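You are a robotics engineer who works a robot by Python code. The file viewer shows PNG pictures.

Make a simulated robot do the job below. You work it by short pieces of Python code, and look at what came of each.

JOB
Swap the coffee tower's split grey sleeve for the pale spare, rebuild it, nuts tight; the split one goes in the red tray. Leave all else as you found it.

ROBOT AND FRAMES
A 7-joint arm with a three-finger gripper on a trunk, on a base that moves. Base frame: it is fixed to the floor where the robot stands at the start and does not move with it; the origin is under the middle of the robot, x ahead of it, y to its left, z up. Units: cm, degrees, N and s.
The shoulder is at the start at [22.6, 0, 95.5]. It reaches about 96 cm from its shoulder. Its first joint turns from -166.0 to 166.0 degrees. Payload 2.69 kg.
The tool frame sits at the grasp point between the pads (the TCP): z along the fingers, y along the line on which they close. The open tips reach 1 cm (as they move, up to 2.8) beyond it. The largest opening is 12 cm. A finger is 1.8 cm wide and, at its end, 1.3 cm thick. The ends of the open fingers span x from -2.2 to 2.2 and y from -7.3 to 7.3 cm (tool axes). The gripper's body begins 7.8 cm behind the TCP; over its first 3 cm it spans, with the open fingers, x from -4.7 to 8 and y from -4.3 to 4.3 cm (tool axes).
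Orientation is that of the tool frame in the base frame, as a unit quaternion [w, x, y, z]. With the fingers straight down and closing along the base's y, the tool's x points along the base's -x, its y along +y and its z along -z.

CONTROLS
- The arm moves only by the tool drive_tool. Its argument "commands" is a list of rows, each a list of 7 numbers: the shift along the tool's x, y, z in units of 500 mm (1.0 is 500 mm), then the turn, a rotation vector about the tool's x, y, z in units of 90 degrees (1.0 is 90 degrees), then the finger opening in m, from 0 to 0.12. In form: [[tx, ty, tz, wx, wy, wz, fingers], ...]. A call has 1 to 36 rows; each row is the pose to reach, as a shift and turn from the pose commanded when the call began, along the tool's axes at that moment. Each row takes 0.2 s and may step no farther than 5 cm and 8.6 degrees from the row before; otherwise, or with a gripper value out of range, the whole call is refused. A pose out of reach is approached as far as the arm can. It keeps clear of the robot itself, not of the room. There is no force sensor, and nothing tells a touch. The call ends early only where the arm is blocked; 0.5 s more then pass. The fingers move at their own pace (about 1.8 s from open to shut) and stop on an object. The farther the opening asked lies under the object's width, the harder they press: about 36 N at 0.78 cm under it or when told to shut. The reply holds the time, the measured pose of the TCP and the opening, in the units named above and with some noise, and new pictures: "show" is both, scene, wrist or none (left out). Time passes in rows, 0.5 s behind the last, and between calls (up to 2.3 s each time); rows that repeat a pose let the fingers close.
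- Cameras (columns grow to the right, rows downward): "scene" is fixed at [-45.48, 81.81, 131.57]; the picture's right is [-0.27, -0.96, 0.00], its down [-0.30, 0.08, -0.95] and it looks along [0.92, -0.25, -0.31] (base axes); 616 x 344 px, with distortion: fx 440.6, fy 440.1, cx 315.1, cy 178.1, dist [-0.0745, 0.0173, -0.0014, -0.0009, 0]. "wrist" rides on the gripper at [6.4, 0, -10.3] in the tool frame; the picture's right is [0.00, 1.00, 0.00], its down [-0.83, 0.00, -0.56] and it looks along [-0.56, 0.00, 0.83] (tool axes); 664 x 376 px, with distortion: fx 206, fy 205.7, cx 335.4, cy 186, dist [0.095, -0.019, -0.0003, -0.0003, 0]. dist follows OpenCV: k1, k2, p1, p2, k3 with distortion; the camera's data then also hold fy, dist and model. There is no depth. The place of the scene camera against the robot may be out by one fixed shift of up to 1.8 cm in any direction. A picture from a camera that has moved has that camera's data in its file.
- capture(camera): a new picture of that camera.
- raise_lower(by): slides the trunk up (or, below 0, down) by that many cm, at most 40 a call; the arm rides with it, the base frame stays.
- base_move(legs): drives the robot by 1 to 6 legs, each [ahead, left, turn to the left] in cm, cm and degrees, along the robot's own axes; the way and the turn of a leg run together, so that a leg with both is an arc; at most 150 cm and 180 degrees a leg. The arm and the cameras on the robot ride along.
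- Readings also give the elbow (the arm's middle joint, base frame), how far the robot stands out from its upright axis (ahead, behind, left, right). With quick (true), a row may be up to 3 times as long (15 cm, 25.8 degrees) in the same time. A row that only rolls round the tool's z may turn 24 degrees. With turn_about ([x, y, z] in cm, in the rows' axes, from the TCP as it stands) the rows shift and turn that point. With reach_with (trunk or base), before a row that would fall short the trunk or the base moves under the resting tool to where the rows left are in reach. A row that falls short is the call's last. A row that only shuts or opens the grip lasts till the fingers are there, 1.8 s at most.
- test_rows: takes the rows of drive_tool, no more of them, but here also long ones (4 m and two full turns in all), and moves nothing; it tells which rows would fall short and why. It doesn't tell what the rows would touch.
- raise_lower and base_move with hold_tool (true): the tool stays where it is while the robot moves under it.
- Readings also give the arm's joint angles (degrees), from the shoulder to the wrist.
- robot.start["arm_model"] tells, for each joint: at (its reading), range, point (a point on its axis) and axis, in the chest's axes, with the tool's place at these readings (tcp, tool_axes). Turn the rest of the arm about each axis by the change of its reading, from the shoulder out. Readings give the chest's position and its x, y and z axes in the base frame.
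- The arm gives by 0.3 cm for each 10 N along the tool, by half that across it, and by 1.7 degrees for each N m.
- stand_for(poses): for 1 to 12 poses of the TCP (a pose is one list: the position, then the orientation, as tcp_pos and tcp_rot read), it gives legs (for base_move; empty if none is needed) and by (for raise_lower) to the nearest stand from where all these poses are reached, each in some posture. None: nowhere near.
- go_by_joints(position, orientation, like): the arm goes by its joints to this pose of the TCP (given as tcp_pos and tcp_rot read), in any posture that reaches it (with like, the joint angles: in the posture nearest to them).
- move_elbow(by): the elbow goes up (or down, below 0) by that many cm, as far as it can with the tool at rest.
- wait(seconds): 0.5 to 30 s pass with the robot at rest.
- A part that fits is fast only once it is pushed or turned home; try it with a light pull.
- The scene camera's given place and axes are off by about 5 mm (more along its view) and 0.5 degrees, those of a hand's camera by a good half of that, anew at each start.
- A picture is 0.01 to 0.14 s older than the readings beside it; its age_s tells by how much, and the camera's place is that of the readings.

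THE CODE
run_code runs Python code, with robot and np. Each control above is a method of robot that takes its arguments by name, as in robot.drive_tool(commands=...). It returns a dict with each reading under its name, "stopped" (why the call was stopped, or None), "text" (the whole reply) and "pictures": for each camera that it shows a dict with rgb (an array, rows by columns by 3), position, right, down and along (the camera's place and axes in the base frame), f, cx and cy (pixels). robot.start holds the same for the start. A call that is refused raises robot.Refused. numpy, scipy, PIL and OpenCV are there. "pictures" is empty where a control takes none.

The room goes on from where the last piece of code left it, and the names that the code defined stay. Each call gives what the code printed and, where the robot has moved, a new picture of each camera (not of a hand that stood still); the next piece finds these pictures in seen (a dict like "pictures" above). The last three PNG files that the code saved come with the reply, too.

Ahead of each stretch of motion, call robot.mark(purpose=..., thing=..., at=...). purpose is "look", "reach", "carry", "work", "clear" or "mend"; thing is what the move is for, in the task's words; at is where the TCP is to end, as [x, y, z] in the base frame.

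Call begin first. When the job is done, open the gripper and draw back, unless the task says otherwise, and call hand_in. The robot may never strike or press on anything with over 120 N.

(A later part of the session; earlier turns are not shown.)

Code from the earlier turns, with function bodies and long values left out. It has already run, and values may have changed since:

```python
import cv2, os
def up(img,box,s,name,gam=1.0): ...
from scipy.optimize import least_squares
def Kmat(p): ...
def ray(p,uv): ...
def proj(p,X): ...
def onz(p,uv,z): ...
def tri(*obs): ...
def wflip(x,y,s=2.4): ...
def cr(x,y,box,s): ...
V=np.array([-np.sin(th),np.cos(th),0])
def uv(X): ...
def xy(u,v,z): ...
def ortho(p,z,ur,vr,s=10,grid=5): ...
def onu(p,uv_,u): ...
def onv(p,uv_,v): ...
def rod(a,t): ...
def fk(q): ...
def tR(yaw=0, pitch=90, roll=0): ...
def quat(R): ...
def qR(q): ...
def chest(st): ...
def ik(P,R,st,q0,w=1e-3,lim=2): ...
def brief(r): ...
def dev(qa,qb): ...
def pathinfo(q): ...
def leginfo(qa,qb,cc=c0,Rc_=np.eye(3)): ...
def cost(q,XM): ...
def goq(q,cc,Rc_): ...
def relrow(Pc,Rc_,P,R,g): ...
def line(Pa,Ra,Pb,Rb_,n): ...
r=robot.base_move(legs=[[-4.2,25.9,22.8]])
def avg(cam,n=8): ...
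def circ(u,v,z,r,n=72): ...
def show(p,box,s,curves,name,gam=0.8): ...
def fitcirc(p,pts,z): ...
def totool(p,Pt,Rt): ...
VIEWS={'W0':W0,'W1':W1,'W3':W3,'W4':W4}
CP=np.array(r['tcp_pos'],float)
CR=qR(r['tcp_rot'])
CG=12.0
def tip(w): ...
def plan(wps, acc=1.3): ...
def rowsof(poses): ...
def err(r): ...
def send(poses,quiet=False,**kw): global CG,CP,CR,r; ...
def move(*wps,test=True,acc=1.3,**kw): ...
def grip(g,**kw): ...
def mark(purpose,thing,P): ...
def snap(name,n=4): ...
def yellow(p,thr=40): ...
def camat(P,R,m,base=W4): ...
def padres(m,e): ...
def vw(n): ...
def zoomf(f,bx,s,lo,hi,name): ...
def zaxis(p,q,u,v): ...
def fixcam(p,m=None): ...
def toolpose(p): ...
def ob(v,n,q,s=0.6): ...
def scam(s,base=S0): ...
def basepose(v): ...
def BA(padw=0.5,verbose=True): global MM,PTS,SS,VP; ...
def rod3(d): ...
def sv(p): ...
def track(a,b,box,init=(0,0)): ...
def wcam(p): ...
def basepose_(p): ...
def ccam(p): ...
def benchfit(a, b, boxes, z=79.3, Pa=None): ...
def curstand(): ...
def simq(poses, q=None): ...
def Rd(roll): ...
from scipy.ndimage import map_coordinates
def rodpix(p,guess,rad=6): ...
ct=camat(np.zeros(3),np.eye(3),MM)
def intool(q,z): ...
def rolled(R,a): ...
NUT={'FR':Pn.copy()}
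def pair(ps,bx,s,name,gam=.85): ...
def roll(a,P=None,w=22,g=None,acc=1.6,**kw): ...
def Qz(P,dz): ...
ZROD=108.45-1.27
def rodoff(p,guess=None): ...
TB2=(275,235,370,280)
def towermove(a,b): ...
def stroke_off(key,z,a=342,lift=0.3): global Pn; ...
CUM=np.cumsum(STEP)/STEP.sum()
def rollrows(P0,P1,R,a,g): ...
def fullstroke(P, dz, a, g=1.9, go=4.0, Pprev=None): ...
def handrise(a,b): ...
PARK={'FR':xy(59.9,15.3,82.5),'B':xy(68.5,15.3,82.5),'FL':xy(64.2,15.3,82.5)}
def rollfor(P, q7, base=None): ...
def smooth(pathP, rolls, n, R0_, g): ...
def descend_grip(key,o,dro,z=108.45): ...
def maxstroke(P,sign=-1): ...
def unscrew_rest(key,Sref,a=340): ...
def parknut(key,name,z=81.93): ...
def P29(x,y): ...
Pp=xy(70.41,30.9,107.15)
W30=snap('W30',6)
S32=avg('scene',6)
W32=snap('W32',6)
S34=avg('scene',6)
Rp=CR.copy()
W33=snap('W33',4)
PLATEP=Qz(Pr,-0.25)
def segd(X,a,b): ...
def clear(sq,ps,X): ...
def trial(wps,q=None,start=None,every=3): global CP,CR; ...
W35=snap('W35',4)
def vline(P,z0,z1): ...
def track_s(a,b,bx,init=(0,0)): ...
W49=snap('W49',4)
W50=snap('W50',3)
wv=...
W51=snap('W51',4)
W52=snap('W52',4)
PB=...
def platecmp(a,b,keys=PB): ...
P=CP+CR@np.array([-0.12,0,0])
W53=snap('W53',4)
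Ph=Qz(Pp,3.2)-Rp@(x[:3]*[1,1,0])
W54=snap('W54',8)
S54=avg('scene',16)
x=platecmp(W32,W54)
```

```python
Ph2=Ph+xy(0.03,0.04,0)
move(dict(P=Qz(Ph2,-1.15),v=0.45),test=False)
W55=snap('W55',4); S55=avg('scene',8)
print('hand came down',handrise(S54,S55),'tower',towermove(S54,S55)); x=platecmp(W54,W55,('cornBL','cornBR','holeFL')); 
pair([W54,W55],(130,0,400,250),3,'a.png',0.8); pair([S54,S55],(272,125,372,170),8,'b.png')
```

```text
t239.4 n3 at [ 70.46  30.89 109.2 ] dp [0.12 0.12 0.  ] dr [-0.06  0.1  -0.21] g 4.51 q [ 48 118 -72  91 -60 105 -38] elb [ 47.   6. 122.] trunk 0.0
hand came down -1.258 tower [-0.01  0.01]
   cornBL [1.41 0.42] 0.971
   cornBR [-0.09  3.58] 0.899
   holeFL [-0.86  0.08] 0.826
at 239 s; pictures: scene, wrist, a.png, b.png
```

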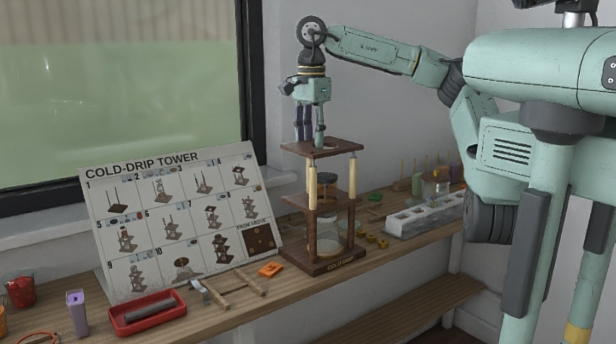

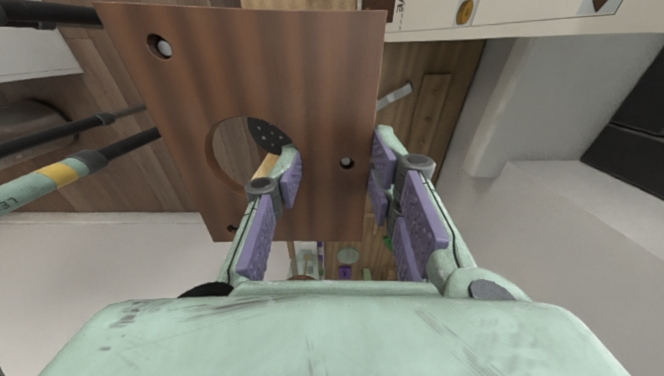

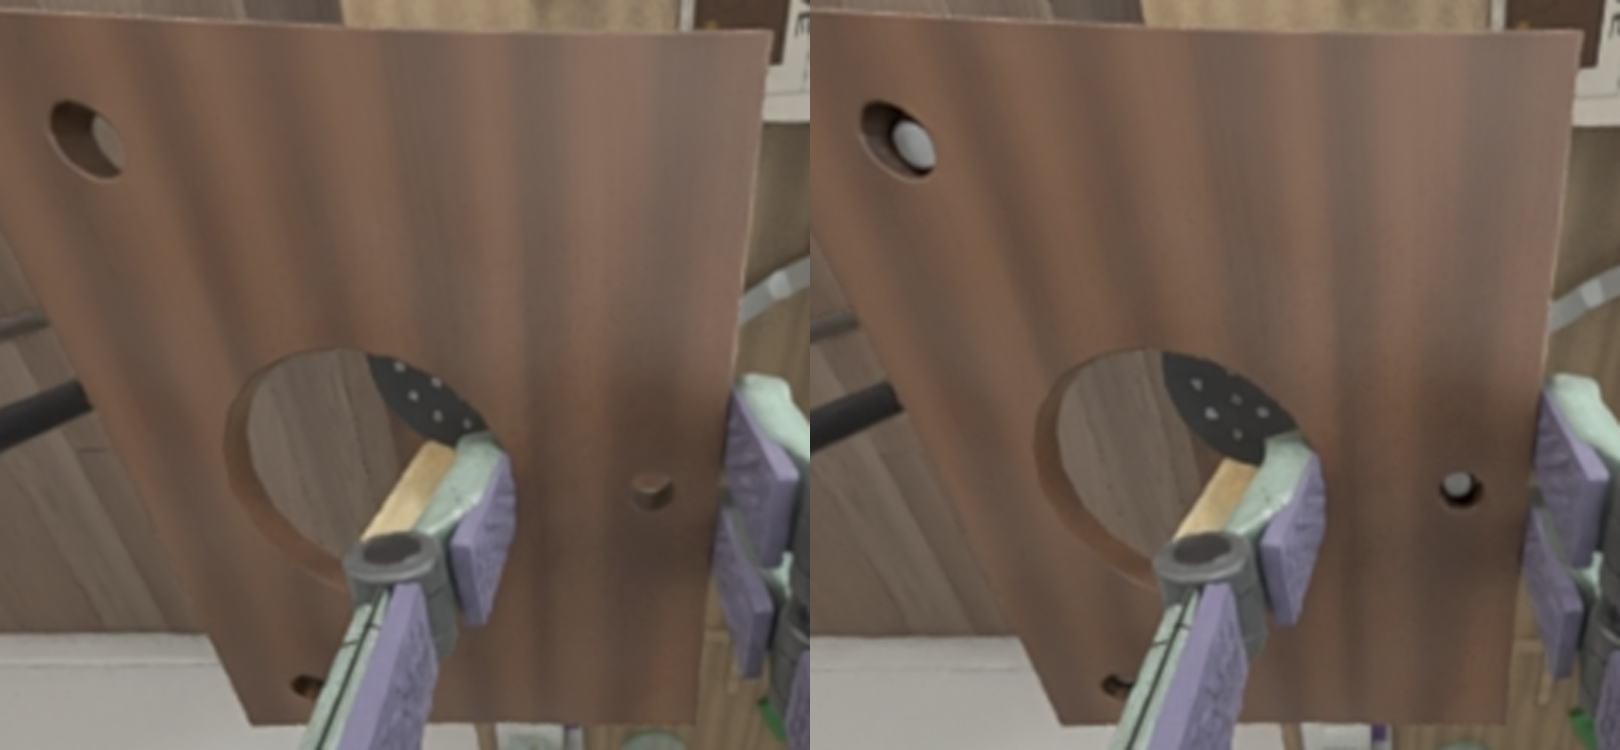

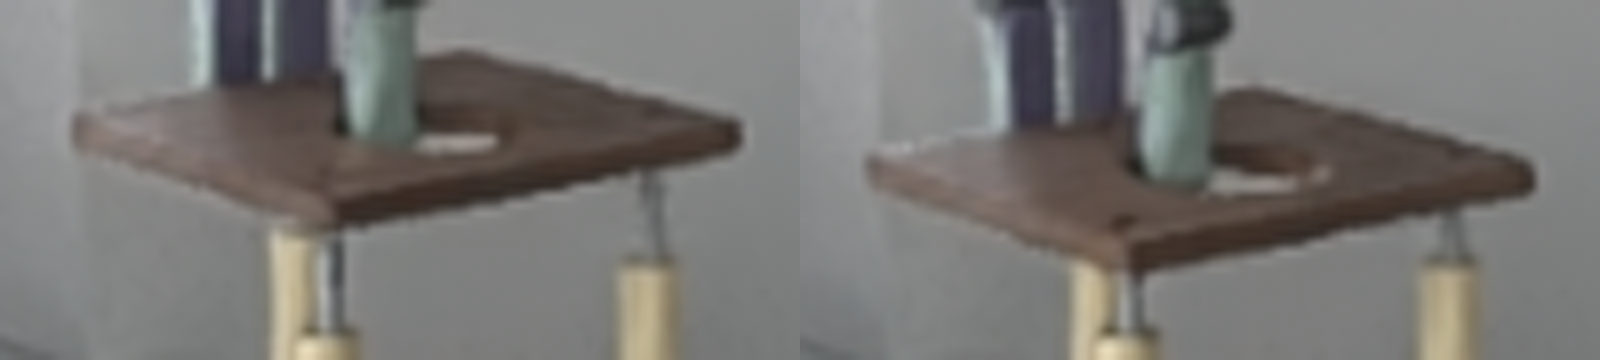

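```python
Pe=Ph2.copy(); Pe[2]=106.9
move(dict(P=Pe+xy(-.02,-.02,0),v=0.7),test=False)
W56=snap('W56',4); S56=avg('scene',8); print('tower',towermove(S54,S56))
mark('clear','top plate',Qz(Pp,5))
send([(Qz(CP,.15),CR,3.6),(Qz(CP,.15),CR,5.8)])
W57=snap('W57',4); S57=avg('scene',8)
for n,bx in dict(cornerL=(276,148,292,162),front=(304,158,324,170),cornerR=(354,148,370,162)).items(): print(n,track_s(S32,S57,bx))
pair([W30,W57],(110,0,400,250),2.8,'a.png',0.8); pair([S32,S57],(272,125,372,180),8,'b.png')
```

```text
t240.5 n4 at [ 70.44  30.87 106.9 ] dp [0.03 0.   0.18] dr [-0.16  0.03 -0.12] g 4.51 q [ 49 117 -73  94 -61 103 -37] elb [ 47.   5. 120.] trunk 0.0
tower [-0.  0.]
t241.2 n2 at [ 70.44  30.87 107.05] dp [ 0.17  0.12 -0.07] dr [-0.32  0.06 -0.21] g 5.75 q [ 48 117 -73  94 -61 103 -37] elb [ 47.   5. 121.] trunk 0.0
cornerL (array([ 0.  , -0.09], dtype=float32), 0.996)
front (array([-0.11, -0.02], dtype=float32), 0.996)
cornerR (array([ 0.02, -0.19], dtype=float32), 0.974)
at 241 s; pictures: scene, wrist, a.png, b.png
```

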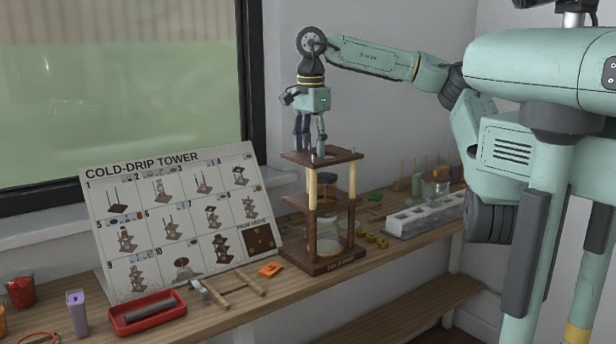

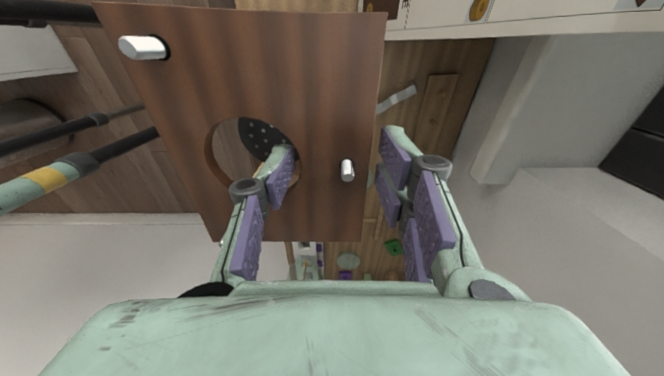

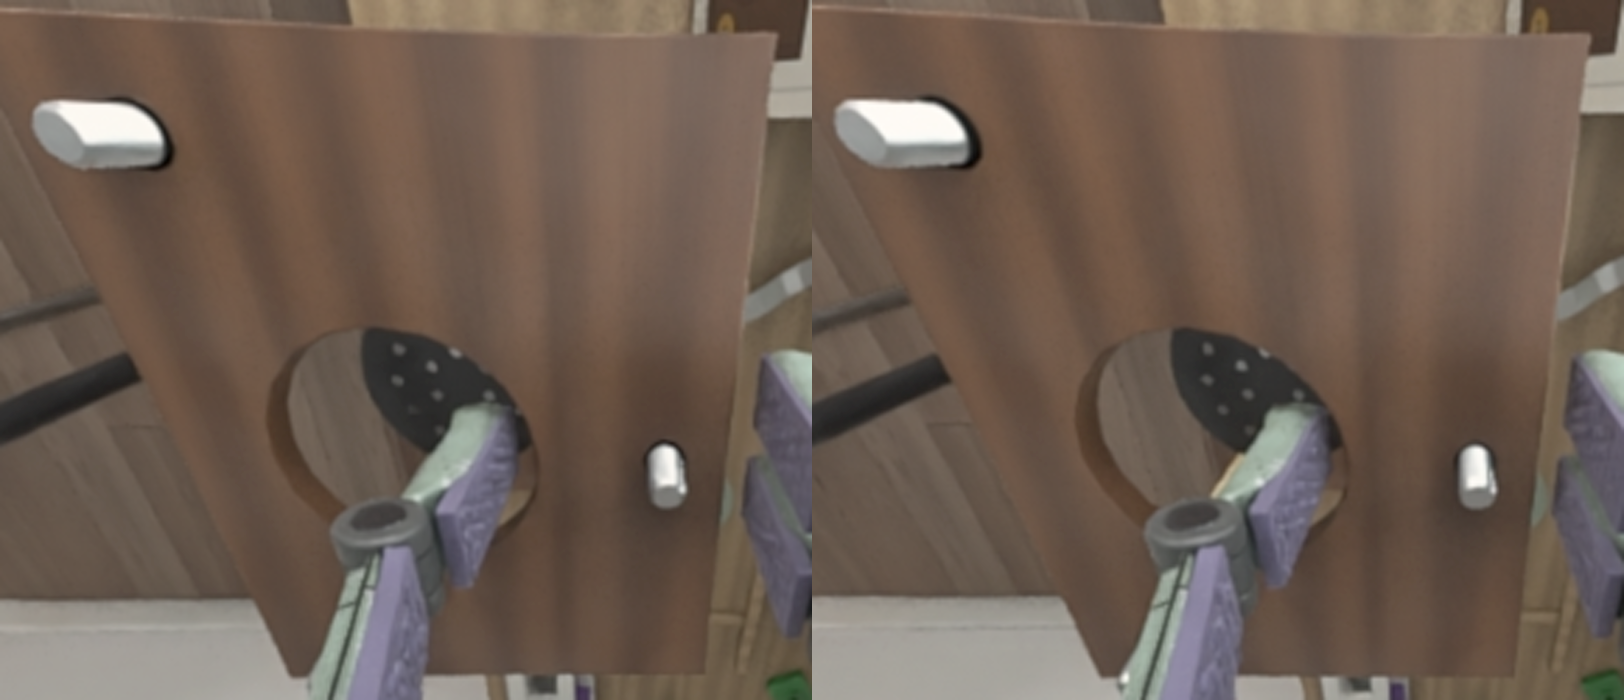

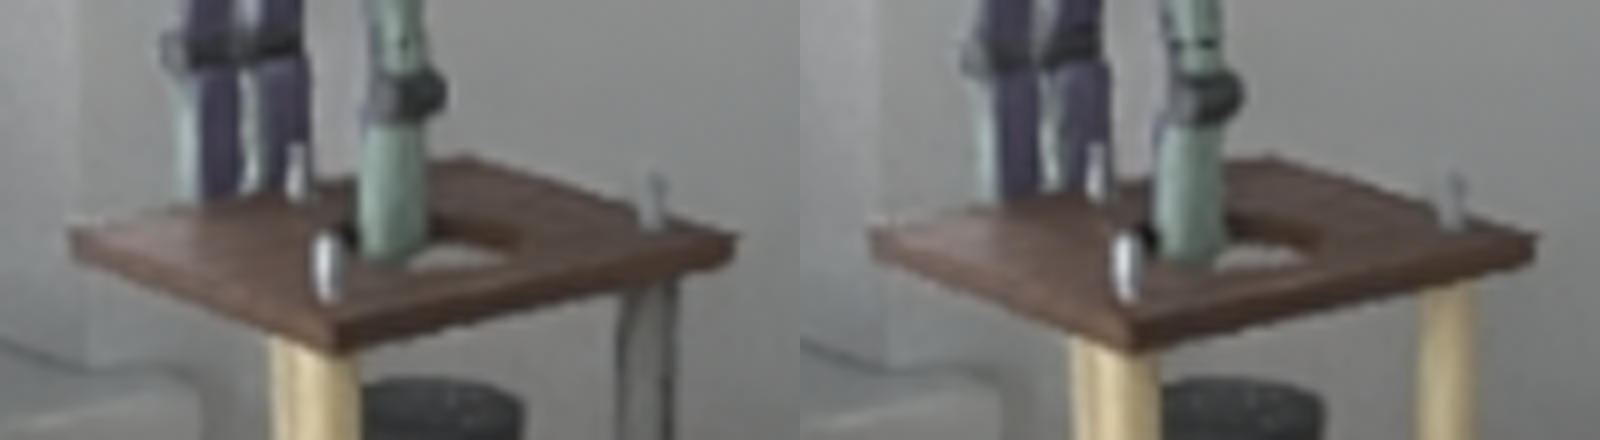

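```python
def nutfit(p,z,guess=None):
    # centre (tool frame), radius and corner phase of the nut's top face, at height z in the tool frame
    f=p['f32']; Y=cv2.GaussianBlur((f[...,0]+f[...,1])/2-f[...,2]*0.8,(0,0),.5); c=np.array([0,0.]) if guess is None else np.array(guess,float)
    A_=np.radians(np.arange(0,360,3.)); rs=np.linspace(1.0,1.8,81)
    for it in range(3):
        X=np.stack([c[0]+np.outer(np.cos(A_),rs),c[1]+np.outer(np.sin(A_),rs),np.full((len(A_),len(rs)),z)],-1)
        q=proj(ct,X.reshape(-1,3)); I=map_coordinates(Y,[q[:,1],q[:,0]],order=3).reshape(len(A_),-1)
        G_=-np.gradient(I,axis=1); k=np.argmax(G_[:,5:-5],1)+5; ii=np.arange(len(A_))
        den=G_[ii,k-3]-2*G_[ii,k]+G_[ii,k+3]; rr=rs[k]+0.03*np.clip(0.5*(G_[ii,k-3]-G_[ii,k+3])/np.where(den==0,1,den),-1,1)
        m=(np.abs(np.degrees(A_)-180)<125)
        M=np.c_[np.ones(len(A_)),np.cos(A_),np.sin(A_),np.cos(12*A_),np.sin(12*A_)]
        for j in range(3):
            s=np.linalg.lstsq(M[m],rr[m],rcond=None)[0]; e=rr-M@s; m=m&(np.abs(e)<max(.03,2.5*e[m].std()))
        c=c+s[1:3]
    return c,round(s[0],3),round(float(np.degrees(np.arctan2(s[4],s[3]))/12),1),round(float(np.hypot(s[3],s[4])),3)
ZN=1.37
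for n in ('W13','W14','W15','W16','W17','W20','W21','W25','parkB','parkFL'): print(n,nutfit(VIEWS[n],ZN))
def gotonut(key,name,wfirst):
    P=PARK[key].copy(); P[2]=81.88; pk=P.copy(); pk[2]=111.5
    mark('reach',name+' on the bench',P)
    move(*wfirst,dict(P=pk,R=Rd(0),b=5,v=3.8,g=4.3),dict(P=Qz(P,2.0),v=4.2))
    w=snap('tmp',4); return P,w
P,w=gotonut('FL','front left brass nut',[dict(P=Qz(CP,5),v=2,b=1.5)])
print(nutfit(w,ZN+2.0)); up(w['rgb'],(250,40,420,240),5,'a.png',.7)
```

```text
W13 (array([ 0.01, -0.12]), np.float64(1.342), 3.3, 0.012)
W14 (array([-0.03, -0.02]), np.float64(1.331), 2.5, 0.018)
W15 (array([-0.04, -0.01]), np.float64(1.321), 3.8, 0.021)
W16 (array([-0.02, -0.01]), np.float64(1.306), 3.3, 0.017)
W17 (array([-0.06, -0.  ]), np.float64(1.322), 3.4, 0.02)
W20 (array([-0.02,  0.06]), np.float64(1.326), -1.9, 0.013)
W21 (array([-0.03,  0.07]), np.float64(1.321), -0.8, 0.013)
W25 (array([0.02, 0.05]), np.float64(1.32), -4.6, 0.005)
parkB (array([0.09, 0.01]), np.float64(1.34), 5.3, 0.012)
parkFL (array([-0.1, -0. ]), np.float64(1.339), 11.9, 0.011)
t246.1 n22 at [64.2  15.3  83.88] dp [ 0.09 -0.02  0.09] dr [-0.14 -0.09  0.04] g 4.26 q [  76   93  -86  120  -85   92 -136] elb [ 36.  -7. 106.] trunk 0.0
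(array([-0.  ,  0.13]), np.float64(1.341), 12.0, 0.01)
at 246 s; pictures: scene, wrist, a.png
```

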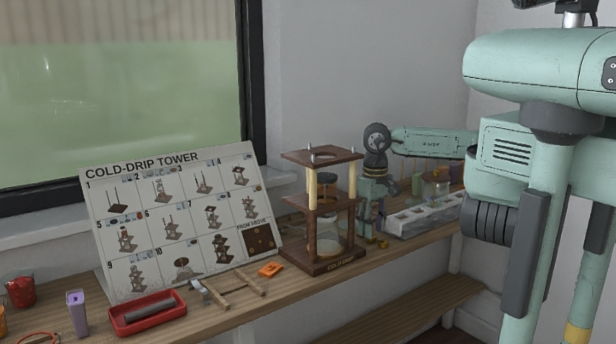

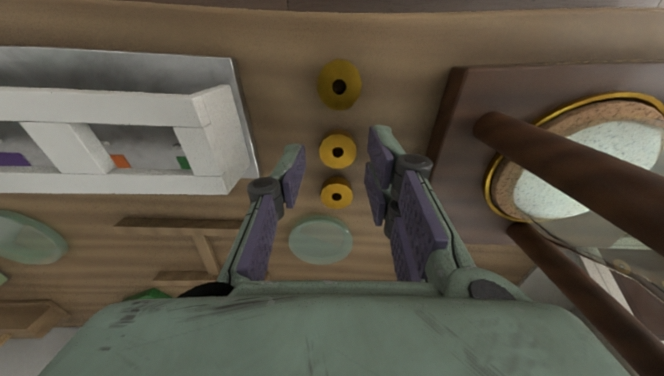

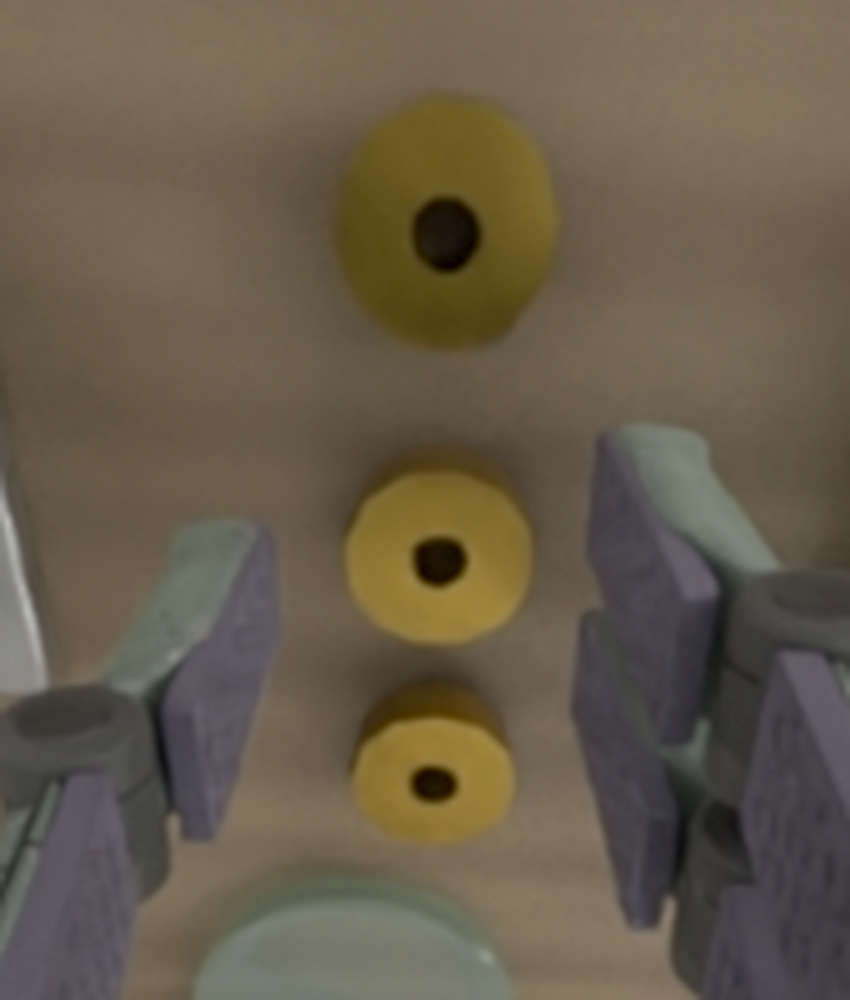

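```python
def picknut(P,w):
    c_=nutfit(w,ZN+2.0)[0]; P=P+CR@np.array([c_[0]+0.03,c_[1]-0.03,0])
    move(dict(P=P,v=0.9),test=False); grip(1.9)
    w=snap('held',4); f=nutfit(w,ZN); print('held',f); return f
def carrynut(key,name,ro,f):
    R=Rd(ro); Ph=NUT[key]-R@np.array([f[0][0]+0.03,f[0][1]-0.03,0]); Ph[2]=110.5
    seat=Ph.copy(); seat[2]=108.85; mark('carry',name+', onto its rod',seat)
    pk=CP.copy(); pk[2]=112.3; a=Ph.copy(); a[2]=112.3
    move(dict(P=Qz(CP,3),v=2.5),dict(P=pk,R=Rd(-15),b=5),dict(P=a,R=rolled(R,3),b=1.5,v=3.5),dict(P=Ph,R=R,v=0.8))
    return Ph
f=picknut(P,w)
Ph=carrynut('FL','front left brass nut',-50,f)
W58=snap('W58',6); S58=avg('scene',8); print(nutfit(W58,ZN)); c58=ccam(W58)
def rodtops(): return [[np.r_[NUT[k][:2],107.03]] for k in NUT]
show(c58,(60,0,420,230),4,rodtops(),'a.png'); pair([S58],(290,125,340,170),20,'b.png')
```

```text
t247.0 n3 at [64.17 15.4  81.88] dp [ 0.07 -0.05 -0.11] dr [-0.14 -0.09  0.04] g 4.26 q [  76   92  -88  120  -88   91 -135] elb [ 36.  -7. 105.] trunk 0.0
t248.2 n1 at [64.17 15.4  81.88] dp [ 0.07 -0.06 -0.1 ] dr [-0.14 -0.09  0.04] g 2.62 q [  76   92  -88  120  -88   91 -135] elb [ 36.  -7. 105.] trunk 0.0
held (array([-0.18,  0.03]), np.float64(1.322), 9.3, 0.011)
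t252.0 n17 at [ 62.1   36.73 110.5 ] dp [ 0.04 -0.16 -0.03] dr [-0.17  0.2   0.11] g 2.62 q [  46  116  -62  103  -56  109 -160] elb [ 48.   6. 121.] trunk 0.0
(array([-0.17,  0.03]), np.float64(1.331), 10.7, 0.01)
at 252 s; pictures: scene, wrist, a.png, b.png
```

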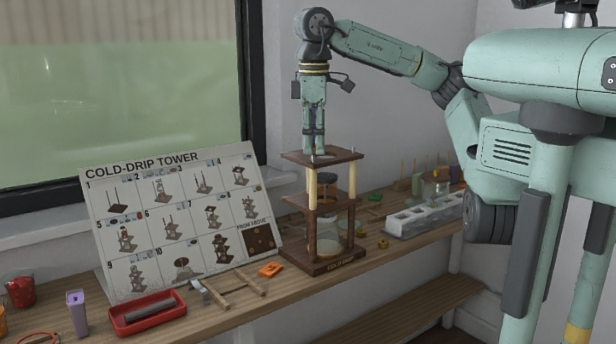

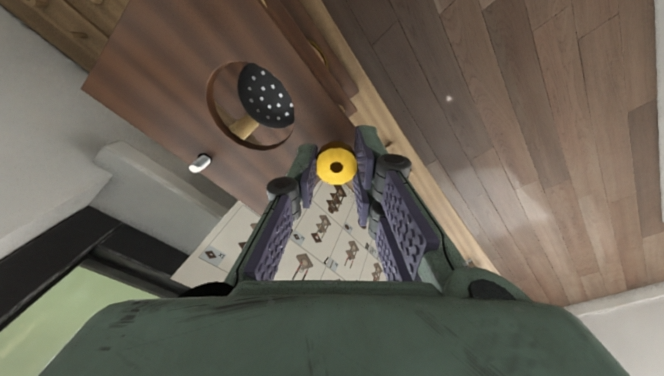

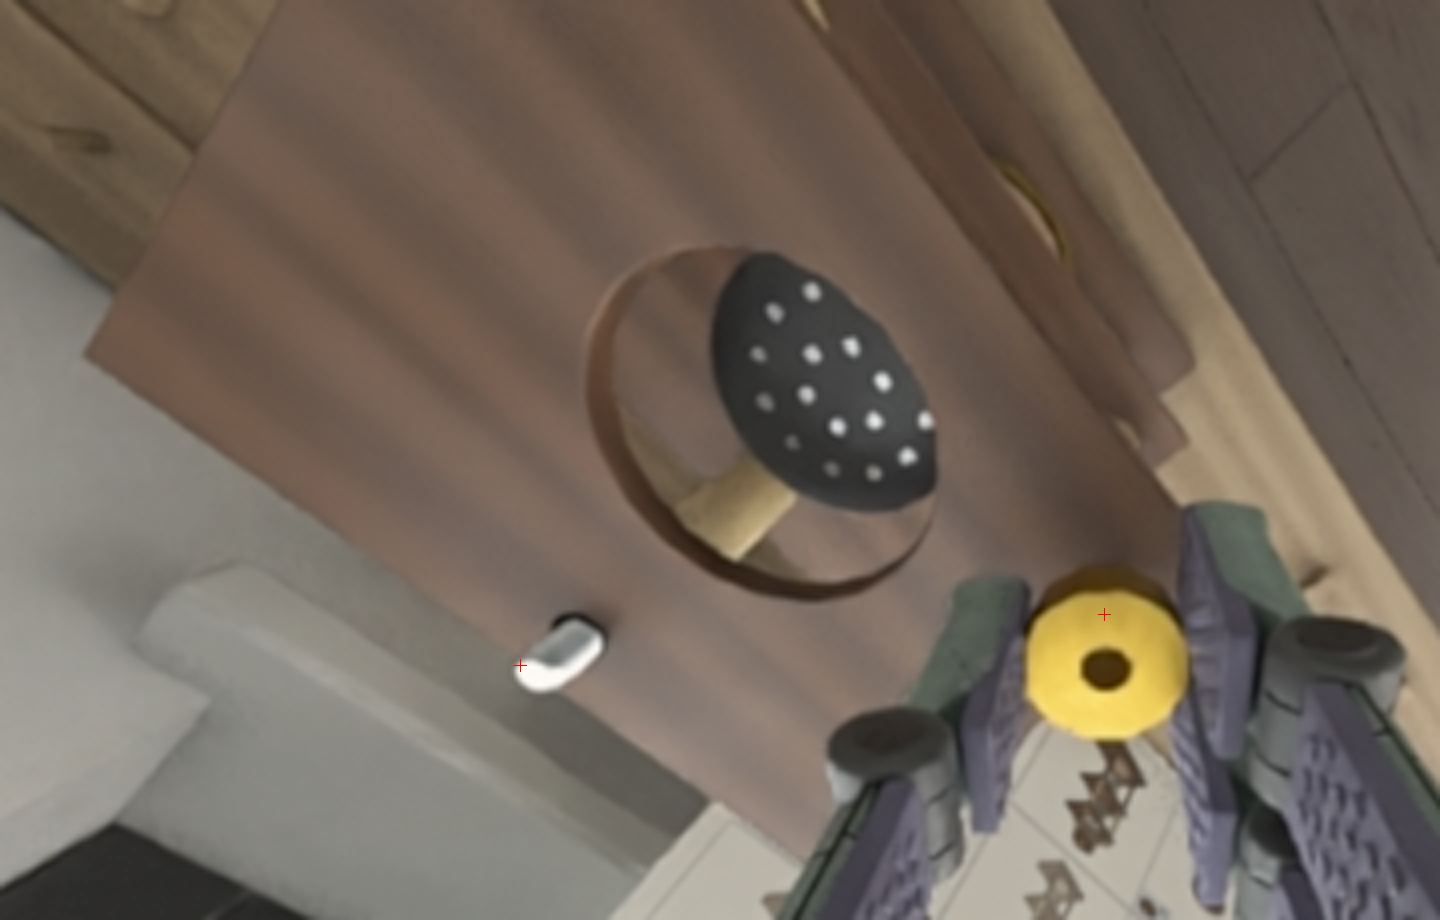

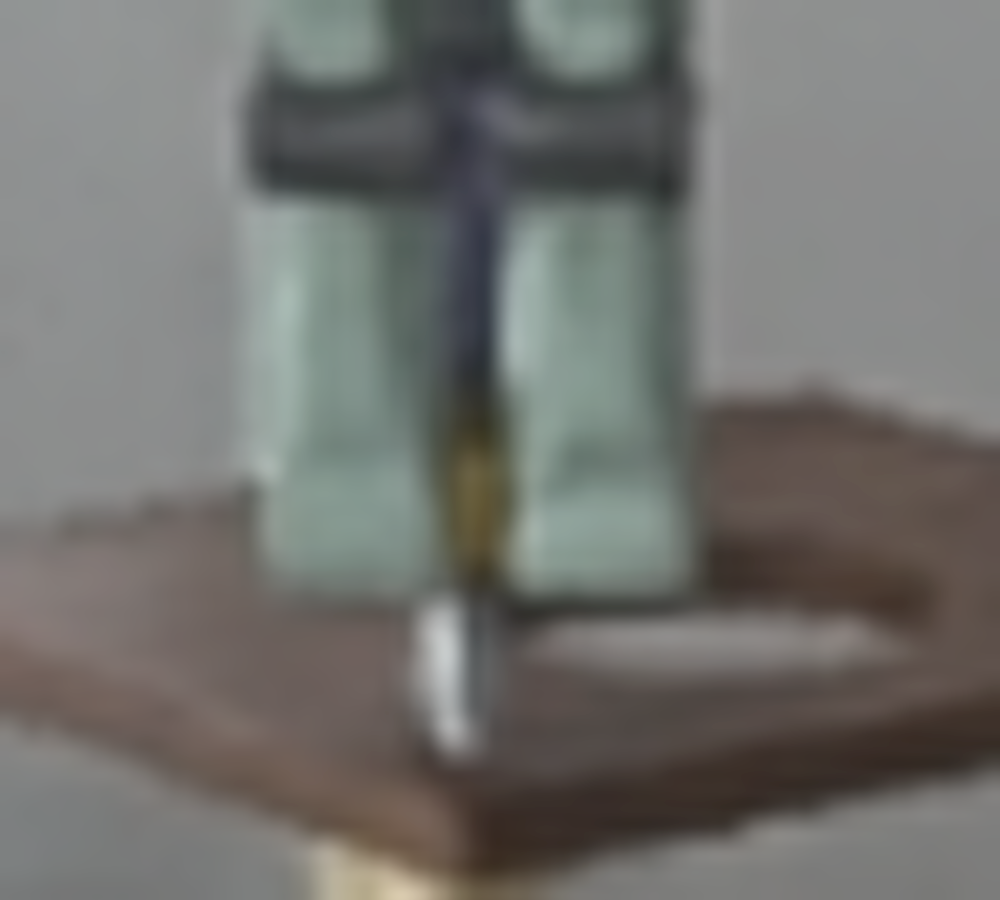

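```python
import inspect
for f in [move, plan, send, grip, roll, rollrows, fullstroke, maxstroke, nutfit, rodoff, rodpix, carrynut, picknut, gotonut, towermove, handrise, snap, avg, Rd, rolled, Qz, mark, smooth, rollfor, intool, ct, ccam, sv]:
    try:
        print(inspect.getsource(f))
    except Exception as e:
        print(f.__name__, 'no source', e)
print(uv(CP), CG, r['tcp_pos'], r['tcp_rot'])
```

```text
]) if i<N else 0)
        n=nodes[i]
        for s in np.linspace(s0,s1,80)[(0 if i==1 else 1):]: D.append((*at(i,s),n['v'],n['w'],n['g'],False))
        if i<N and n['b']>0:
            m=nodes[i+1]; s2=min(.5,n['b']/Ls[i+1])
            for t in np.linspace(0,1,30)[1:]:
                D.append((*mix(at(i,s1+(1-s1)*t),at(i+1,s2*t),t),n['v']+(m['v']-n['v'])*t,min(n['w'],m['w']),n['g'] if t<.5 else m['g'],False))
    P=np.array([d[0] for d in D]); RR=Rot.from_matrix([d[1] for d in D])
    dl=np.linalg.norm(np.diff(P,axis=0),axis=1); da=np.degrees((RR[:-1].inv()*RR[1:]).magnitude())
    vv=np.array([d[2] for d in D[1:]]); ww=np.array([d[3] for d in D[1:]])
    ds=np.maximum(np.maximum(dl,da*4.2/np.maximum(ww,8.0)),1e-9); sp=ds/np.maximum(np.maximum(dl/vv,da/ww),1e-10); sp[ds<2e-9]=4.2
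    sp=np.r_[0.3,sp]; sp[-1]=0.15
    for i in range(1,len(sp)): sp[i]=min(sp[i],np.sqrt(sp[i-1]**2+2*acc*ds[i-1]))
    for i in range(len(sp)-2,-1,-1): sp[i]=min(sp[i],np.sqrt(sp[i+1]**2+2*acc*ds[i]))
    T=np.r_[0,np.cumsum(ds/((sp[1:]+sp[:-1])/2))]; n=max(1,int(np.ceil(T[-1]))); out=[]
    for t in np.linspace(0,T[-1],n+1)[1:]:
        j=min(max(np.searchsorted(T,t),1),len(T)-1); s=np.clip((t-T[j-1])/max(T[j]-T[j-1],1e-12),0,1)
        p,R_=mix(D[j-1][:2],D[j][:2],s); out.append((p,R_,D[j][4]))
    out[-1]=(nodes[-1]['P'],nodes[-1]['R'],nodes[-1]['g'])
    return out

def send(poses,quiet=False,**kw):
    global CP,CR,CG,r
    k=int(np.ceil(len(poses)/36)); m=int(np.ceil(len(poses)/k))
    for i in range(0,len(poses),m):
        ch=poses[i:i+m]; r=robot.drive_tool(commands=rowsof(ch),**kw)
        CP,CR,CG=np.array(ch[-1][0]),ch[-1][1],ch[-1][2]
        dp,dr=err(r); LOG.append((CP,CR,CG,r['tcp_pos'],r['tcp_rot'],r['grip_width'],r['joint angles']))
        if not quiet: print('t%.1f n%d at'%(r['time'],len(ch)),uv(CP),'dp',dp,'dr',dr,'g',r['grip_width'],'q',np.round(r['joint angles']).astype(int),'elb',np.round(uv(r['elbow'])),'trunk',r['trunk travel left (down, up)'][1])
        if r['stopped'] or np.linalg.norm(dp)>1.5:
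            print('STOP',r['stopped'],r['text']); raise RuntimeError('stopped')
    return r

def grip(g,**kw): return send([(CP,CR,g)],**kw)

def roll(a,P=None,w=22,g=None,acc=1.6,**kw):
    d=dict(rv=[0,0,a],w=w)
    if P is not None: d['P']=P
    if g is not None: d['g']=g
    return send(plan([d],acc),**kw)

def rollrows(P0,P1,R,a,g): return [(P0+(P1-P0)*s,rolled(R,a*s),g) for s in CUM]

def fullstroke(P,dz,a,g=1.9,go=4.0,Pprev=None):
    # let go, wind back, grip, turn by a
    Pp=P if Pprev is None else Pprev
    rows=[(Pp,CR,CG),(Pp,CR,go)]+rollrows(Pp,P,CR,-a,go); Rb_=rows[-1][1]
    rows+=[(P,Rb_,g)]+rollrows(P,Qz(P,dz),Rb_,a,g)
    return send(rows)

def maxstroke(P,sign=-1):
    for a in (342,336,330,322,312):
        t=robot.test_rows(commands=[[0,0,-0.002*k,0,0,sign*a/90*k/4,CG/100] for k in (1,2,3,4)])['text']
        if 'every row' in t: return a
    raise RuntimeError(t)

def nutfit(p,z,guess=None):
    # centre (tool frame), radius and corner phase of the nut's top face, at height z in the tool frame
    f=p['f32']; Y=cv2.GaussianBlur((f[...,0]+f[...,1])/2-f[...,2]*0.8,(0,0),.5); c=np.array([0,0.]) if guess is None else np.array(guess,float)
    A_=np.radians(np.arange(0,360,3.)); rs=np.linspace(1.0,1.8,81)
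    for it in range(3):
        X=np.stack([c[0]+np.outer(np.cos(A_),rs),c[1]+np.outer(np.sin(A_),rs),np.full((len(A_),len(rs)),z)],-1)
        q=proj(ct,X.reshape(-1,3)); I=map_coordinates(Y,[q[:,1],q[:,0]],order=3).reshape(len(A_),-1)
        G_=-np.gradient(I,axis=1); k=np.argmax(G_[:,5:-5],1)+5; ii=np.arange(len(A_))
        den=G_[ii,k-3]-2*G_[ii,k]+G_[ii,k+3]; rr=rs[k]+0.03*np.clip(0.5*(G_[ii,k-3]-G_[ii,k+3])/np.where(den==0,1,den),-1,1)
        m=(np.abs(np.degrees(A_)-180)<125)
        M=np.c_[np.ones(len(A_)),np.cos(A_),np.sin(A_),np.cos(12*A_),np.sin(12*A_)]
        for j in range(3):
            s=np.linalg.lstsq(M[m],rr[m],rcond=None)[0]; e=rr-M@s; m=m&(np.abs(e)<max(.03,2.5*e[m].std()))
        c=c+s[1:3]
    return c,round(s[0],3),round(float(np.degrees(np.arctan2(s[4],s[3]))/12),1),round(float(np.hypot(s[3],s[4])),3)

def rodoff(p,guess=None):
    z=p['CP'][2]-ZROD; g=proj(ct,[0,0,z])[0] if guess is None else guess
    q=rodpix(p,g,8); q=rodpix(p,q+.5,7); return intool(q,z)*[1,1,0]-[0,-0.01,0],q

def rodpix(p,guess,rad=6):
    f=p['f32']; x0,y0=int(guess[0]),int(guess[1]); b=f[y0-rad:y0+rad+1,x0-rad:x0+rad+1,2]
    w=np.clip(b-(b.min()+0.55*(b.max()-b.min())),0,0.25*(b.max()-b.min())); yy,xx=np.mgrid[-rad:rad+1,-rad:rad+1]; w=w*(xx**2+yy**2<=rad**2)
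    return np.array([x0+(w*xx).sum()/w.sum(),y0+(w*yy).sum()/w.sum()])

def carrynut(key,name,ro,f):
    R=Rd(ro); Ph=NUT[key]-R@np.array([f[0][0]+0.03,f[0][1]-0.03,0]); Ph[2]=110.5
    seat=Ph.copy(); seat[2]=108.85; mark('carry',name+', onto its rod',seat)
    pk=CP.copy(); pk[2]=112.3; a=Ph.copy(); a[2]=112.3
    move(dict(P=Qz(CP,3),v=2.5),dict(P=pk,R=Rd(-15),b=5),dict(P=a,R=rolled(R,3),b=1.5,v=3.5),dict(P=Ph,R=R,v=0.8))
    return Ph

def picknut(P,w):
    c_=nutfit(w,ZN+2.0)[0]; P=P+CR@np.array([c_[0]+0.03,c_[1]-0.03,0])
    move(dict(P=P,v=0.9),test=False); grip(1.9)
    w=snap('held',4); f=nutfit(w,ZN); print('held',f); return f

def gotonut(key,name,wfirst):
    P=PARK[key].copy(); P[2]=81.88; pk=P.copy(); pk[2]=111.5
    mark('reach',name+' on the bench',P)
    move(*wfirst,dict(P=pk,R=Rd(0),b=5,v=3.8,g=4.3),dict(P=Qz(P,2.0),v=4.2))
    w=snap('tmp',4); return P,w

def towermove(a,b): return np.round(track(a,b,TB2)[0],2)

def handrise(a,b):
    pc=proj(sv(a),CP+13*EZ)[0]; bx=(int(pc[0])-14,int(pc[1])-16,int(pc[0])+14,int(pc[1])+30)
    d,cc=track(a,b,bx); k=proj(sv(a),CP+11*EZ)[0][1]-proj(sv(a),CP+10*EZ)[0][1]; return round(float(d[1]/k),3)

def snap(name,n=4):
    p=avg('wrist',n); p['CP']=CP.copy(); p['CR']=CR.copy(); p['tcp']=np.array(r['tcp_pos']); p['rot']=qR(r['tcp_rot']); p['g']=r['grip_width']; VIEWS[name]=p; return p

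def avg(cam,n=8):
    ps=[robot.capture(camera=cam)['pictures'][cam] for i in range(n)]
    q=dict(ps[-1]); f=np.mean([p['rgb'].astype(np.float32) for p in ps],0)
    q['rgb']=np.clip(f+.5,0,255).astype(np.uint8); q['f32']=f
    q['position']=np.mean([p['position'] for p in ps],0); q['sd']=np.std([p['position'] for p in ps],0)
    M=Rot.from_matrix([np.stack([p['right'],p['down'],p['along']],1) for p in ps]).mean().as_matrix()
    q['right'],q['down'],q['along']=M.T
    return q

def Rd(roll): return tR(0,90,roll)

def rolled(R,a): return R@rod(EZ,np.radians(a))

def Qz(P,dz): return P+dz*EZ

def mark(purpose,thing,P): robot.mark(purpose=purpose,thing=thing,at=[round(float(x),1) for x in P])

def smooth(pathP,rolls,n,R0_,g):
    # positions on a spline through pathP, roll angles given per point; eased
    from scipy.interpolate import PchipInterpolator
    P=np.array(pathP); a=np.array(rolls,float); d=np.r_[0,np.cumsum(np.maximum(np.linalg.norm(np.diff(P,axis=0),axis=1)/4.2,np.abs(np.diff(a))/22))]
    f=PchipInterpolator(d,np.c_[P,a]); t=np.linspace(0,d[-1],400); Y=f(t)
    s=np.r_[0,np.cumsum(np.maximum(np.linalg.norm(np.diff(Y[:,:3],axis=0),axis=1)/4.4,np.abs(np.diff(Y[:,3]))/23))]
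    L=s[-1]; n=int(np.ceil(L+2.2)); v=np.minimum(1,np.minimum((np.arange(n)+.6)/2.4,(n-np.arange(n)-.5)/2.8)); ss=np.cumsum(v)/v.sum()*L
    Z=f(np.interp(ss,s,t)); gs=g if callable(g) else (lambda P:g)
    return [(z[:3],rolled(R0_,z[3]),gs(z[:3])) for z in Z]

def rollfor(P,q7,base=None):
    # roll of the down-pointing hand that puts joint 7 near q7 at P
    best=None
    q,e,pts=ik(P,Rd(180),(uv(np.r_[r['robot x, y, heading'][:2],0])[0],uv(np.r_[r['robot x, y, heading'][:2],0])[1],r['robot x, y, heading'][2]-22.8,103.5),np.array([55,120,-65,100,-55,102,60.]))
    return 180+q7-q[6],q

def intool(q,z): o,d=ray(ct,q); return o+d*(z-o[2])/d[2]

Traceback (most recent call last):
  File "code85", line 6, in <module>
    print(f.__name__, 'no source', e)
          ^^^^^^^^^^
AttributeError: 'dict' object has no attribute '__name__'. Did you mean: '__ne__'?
at 252 s; pictures: none, as the robot has not moved
```

```python
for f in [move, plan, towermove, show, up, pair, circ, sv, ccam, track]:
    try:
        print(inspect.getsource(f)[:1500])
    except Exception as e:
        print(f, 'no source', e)
print(uv(CP), CG, r['tcp_pos'], r['tcp_rot'], CUM, ZROD, TB2)
print(list(VIEWS.keys()))
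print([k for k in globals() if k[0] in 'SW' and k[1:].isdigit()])
```

```text
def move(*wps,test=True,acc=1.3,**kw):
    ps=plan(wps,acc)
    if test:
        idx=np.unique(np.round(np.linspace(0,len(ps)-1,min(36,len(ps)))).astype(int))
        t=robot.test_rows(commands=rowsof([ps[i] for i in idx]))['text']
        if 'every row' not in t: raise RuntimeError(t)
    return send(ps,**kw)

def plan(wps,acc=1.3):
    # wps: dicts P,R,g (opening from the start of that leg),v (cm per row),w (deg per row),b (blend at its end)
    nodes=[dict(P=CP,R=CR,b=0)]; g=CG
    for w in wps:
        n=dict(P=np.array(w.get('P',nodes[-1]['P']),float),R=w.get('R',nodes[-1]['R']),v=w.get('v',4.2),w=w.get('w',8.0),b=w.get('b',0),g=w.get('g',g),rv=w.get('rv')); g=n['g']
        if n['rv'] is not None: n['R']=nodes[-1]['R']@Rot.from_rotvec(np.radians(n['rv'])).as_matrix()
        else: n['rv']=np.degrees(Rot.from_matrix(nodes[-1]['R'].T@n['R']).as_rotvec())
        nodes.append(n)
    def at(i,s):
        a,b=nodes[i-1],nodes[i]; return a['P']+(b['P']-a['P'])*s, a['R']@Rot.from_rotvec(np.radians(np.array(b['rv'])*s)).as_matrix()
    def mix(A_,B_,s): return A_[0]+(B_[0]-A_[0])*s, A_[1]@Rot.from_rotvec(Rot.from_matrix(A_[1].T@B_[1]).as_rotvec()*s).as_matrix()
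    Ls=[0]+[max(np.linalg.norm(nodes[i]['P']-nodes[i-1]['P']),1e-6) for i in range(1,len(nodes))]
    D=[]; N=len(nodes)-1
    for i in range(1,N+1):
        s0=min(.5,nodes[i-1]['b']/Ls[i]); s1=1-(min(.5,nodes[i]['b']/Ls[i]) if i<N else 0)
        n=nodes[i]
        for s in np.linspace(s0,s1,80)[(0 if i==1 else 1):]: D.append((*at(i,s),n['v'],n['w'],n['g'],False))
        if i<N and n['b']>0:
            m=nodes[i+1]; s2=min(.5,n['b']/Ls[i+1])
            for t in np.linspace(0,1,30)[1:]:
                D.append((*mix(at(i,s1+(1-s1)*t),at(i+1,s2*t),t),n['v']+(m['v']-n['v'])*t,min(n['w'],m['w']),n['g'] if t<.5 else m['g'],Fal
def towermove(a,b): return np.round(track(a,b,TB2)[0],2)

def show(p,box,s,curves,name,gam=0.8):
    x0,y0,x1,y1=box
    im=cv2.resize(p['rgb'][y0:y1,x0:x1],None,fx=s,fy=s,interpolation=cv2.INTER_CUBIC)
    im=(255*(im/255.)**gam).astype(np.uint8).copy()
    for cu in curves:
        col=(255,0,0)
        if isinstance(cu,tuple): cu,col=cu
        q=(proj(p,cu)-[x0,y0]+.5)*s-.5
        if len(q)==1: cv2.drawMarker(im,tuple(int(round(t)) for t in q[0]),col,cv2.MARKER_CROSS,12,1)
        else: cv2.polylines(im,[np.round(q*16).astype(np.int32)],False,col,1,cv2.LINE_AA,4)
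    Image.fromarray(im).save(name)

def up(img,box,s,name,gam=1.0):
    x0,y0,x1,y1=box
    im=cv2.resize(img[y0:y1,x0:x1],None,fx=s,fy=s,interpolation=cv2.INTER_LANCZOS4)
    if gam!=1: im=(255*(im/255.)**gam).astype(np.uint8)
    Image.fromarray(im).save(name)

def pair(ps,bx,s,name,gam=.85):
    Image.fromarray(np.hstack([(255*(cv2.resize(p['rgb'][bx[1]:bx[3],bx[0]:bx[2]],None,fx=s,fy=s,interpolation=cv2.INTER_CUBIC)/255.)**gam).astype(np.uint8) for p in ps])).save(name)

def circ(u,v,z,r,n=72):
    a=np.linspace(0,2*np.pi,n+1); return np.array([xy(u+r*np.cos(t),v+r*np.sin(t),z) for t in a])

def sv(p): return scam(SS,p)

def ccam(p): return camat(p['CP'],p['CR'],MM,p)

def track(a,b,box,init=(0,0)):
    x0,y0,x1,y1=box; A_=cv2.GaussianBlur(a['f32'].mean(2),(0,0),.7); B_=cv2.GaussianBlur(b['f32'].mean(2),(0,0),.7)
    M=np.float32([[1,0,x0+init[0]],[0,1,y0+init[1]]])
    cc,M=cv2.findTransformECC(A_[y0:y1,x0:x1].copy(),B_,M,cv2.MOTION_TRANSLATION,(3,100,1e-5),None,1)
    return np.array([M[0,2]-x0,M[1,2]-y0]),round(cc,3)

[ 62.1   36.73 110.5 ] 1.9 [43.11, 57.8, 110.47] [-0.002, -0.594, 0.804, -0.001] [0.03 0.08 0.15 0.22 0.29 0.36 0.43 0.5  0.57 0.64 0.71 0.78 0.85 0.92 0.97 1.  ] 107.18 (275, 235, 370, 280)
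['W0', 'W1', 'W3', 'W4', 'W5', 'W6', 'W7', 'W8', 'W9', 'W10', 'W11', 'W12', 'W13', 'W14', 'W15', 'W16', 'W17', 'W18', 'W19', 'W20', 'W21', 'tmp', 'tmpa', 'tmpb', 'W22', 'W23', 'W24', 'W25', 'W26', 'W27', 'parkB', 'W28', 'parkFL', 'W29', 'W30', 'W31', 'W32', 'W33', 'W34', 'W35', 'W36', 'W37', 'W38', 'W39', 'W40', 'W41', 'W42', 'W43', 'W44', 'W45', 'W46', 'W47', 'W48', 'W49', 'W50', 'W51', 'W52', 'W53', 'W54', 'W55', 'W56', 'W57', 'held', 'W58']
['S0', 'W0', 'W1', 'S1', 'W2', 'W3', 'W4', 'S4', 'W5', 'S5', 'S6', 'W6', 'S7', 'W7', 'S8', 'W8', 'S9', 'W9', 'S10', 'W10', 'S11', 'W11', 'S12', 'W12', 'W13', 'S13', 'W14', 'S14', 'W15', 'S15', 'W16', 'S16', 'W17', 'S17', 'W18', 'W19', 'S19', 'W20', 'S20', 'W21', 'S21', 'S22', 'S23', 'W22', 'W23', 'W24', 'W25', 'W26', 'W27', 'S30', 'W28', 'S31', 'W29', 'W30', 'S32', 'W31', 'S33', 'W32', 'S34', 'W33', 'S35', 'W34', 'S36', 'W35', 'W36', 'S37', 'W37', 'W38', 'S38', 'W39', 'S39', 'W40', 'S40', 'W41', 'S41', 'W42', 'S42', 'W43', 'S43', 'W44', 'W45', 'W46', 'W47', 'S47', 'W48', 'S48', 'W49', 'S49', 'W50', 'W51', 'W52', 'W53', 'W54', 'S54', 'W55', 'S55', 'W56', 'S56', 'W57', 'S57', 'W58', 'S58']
at 252 s; pictures: none, as the robot has not moved
```

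```python
for k,p in VIEWS.items():
    if 'CP' in p and uv(p['CP'])[2]>104 and k[0]=='W':
        R_=p['CR']; ro=np.degrees(np.arctan2(*(Rd(0).T@R_)[[1,0],0]))
        print(k,uv(p['CP']),'roll %.0f'%ro,'g',p['g'],'meas-cmd',np.round(uv(p['tcp'])-uv(p['CP']),2))
W59=snap('W59',10); S59=avg('scene',12)
up(W59['rgb'],(160,0,510,376),3,'a.png',.8)
pc=proj(sv(S59),CP)[0]; print(pc)
up(S59['rgb'],(int(pc[0])-45,int(pc[1])-35,int(pc[0])+45,int(pc[1])+35),12,'b.png',.8)
```

```text
W4 [ 58.17  19.55 116.91] roll 120 g 12.01 meas-cmd [0. 0. 0.]
W5 [ 62.61  26.54 112.21] roll 120 g 11.01 meas-cmd [ 0.13  0.08 -0.16]
W6 [ 64.86  30.41 109.47] roll 120 g 8.52 meas-cmd [-0.05 -0.    0.09]
W7 [ 64.86  30.41 114.47] roll 120 g 8.52 meas-cmd [ 0.11  0.03 -0.19]
W12 [ 62.09  25.13 111.5 ] roll -75 g 4.56 meas-cmd [0.11 0.22 0.14]
W13 [ 62.01  25.05 108.45] roll -63 g 4.56 meas-cmd [ 0.06 -0.02  0.07]
W14 [ 62.01  25.05 108.45] roll -63 g 2.62 meas-cmd [ 0.07 -0.02  0.01]
W15 [ 62.01  25.05 108.45] roll -108 g 2.62 meas-cmd [ 0.08 -0.01  0.01]
W16 [ 62.12  25.05 108.65] roll 102 g 2.62 meas-cmd [-0.02  0.   -0.14]
W17 [ 62.12  25.05 109.05] roll -46 g 2.62 meas-cmd [ 0.16 -0.15 -0.62]
W18 [ 62.12  25.05 108.55] roll -46 g 4.0 meas-cmd [ 0.13  0.12 -0.05]
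W19 [ 62.12  25.05 108.55] roll -69 g 4.0 meas-cmd [ 0.1   0.17 -0.07]
W20 [ 62.17  24.84 108.55] roll -69 g 2.64 meas-cmd [ 0.07  0.11 -0.06]
W21 [ 62.17  24.84 108.85] roll -46 g 2.64 meas-cmd [ 0.1   0.03 -0.19]
W27 [ 71.23  30.79 111.5 ] roll -80 g 4.33 meas-cmd [0.05 0.05 0.07]
W28 [ 62.29  36.81 111.5 ] roll -94 g 4.31 meas-cmd [ 0.11  0.   -0.12]
W29 [ 70.3   30.88 111.3 ] roll 90 g 6.22 meas-cmd [ 0.16  0.12 -0.11]
W30 [ 70.41  30.9  107.15] roll 90 g 5.8 meas-cmd [ 0.07  0.05 -0.07]
W31 [ 70.41  30.9  107.15] roll 90 g 4.5 meas-cmd [ 0.07  0.03 -0.08]
W32 [ 70.41  30.9  110.35] roll 90 g 4.5 meas-cmd [-0.03  0.13  0.1 ]
W39 [ 61.55  23.27 114.17] roll 110 g 1.65 meas-cmd [-0.01  0.02 -0.06]
W47 [ 61.84  24.04 115.7 ] roll 110 g 1.75 meas-cmd [0.11 0.   0.07]
W48 [ 61.88  24.   114.1 ] roll 110 g 1.75 meas-cmd [-0.03  0.04  0.01]
W54 [ 70.43  30.85 110.35] roll 90 g 4.51 meas-cmd [ 0.09 -0.01 -0.01]
W55 [ 70.46  30.89 109.2 ] roll 90 g 4.51 meas-cmd [0.12 0.12 0.  ]
W56 [ 70.44  30.87 106.9 ] roll 90 g 4.51 meas-cmd [0.03 0.   0.18]
W57 [ 70.44  30.87 107.05] roll 90 g 5.75 meas-cmd [ 0.17  0.12 -0.07]
W58 [ 62.1   36.73 110.5 ] roll -50 g 2.62 meas-cmd [ 0.04 -0.16 -0.03]
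[314.12 138.64]
at 252 s; pictures: a.png, b.png
```

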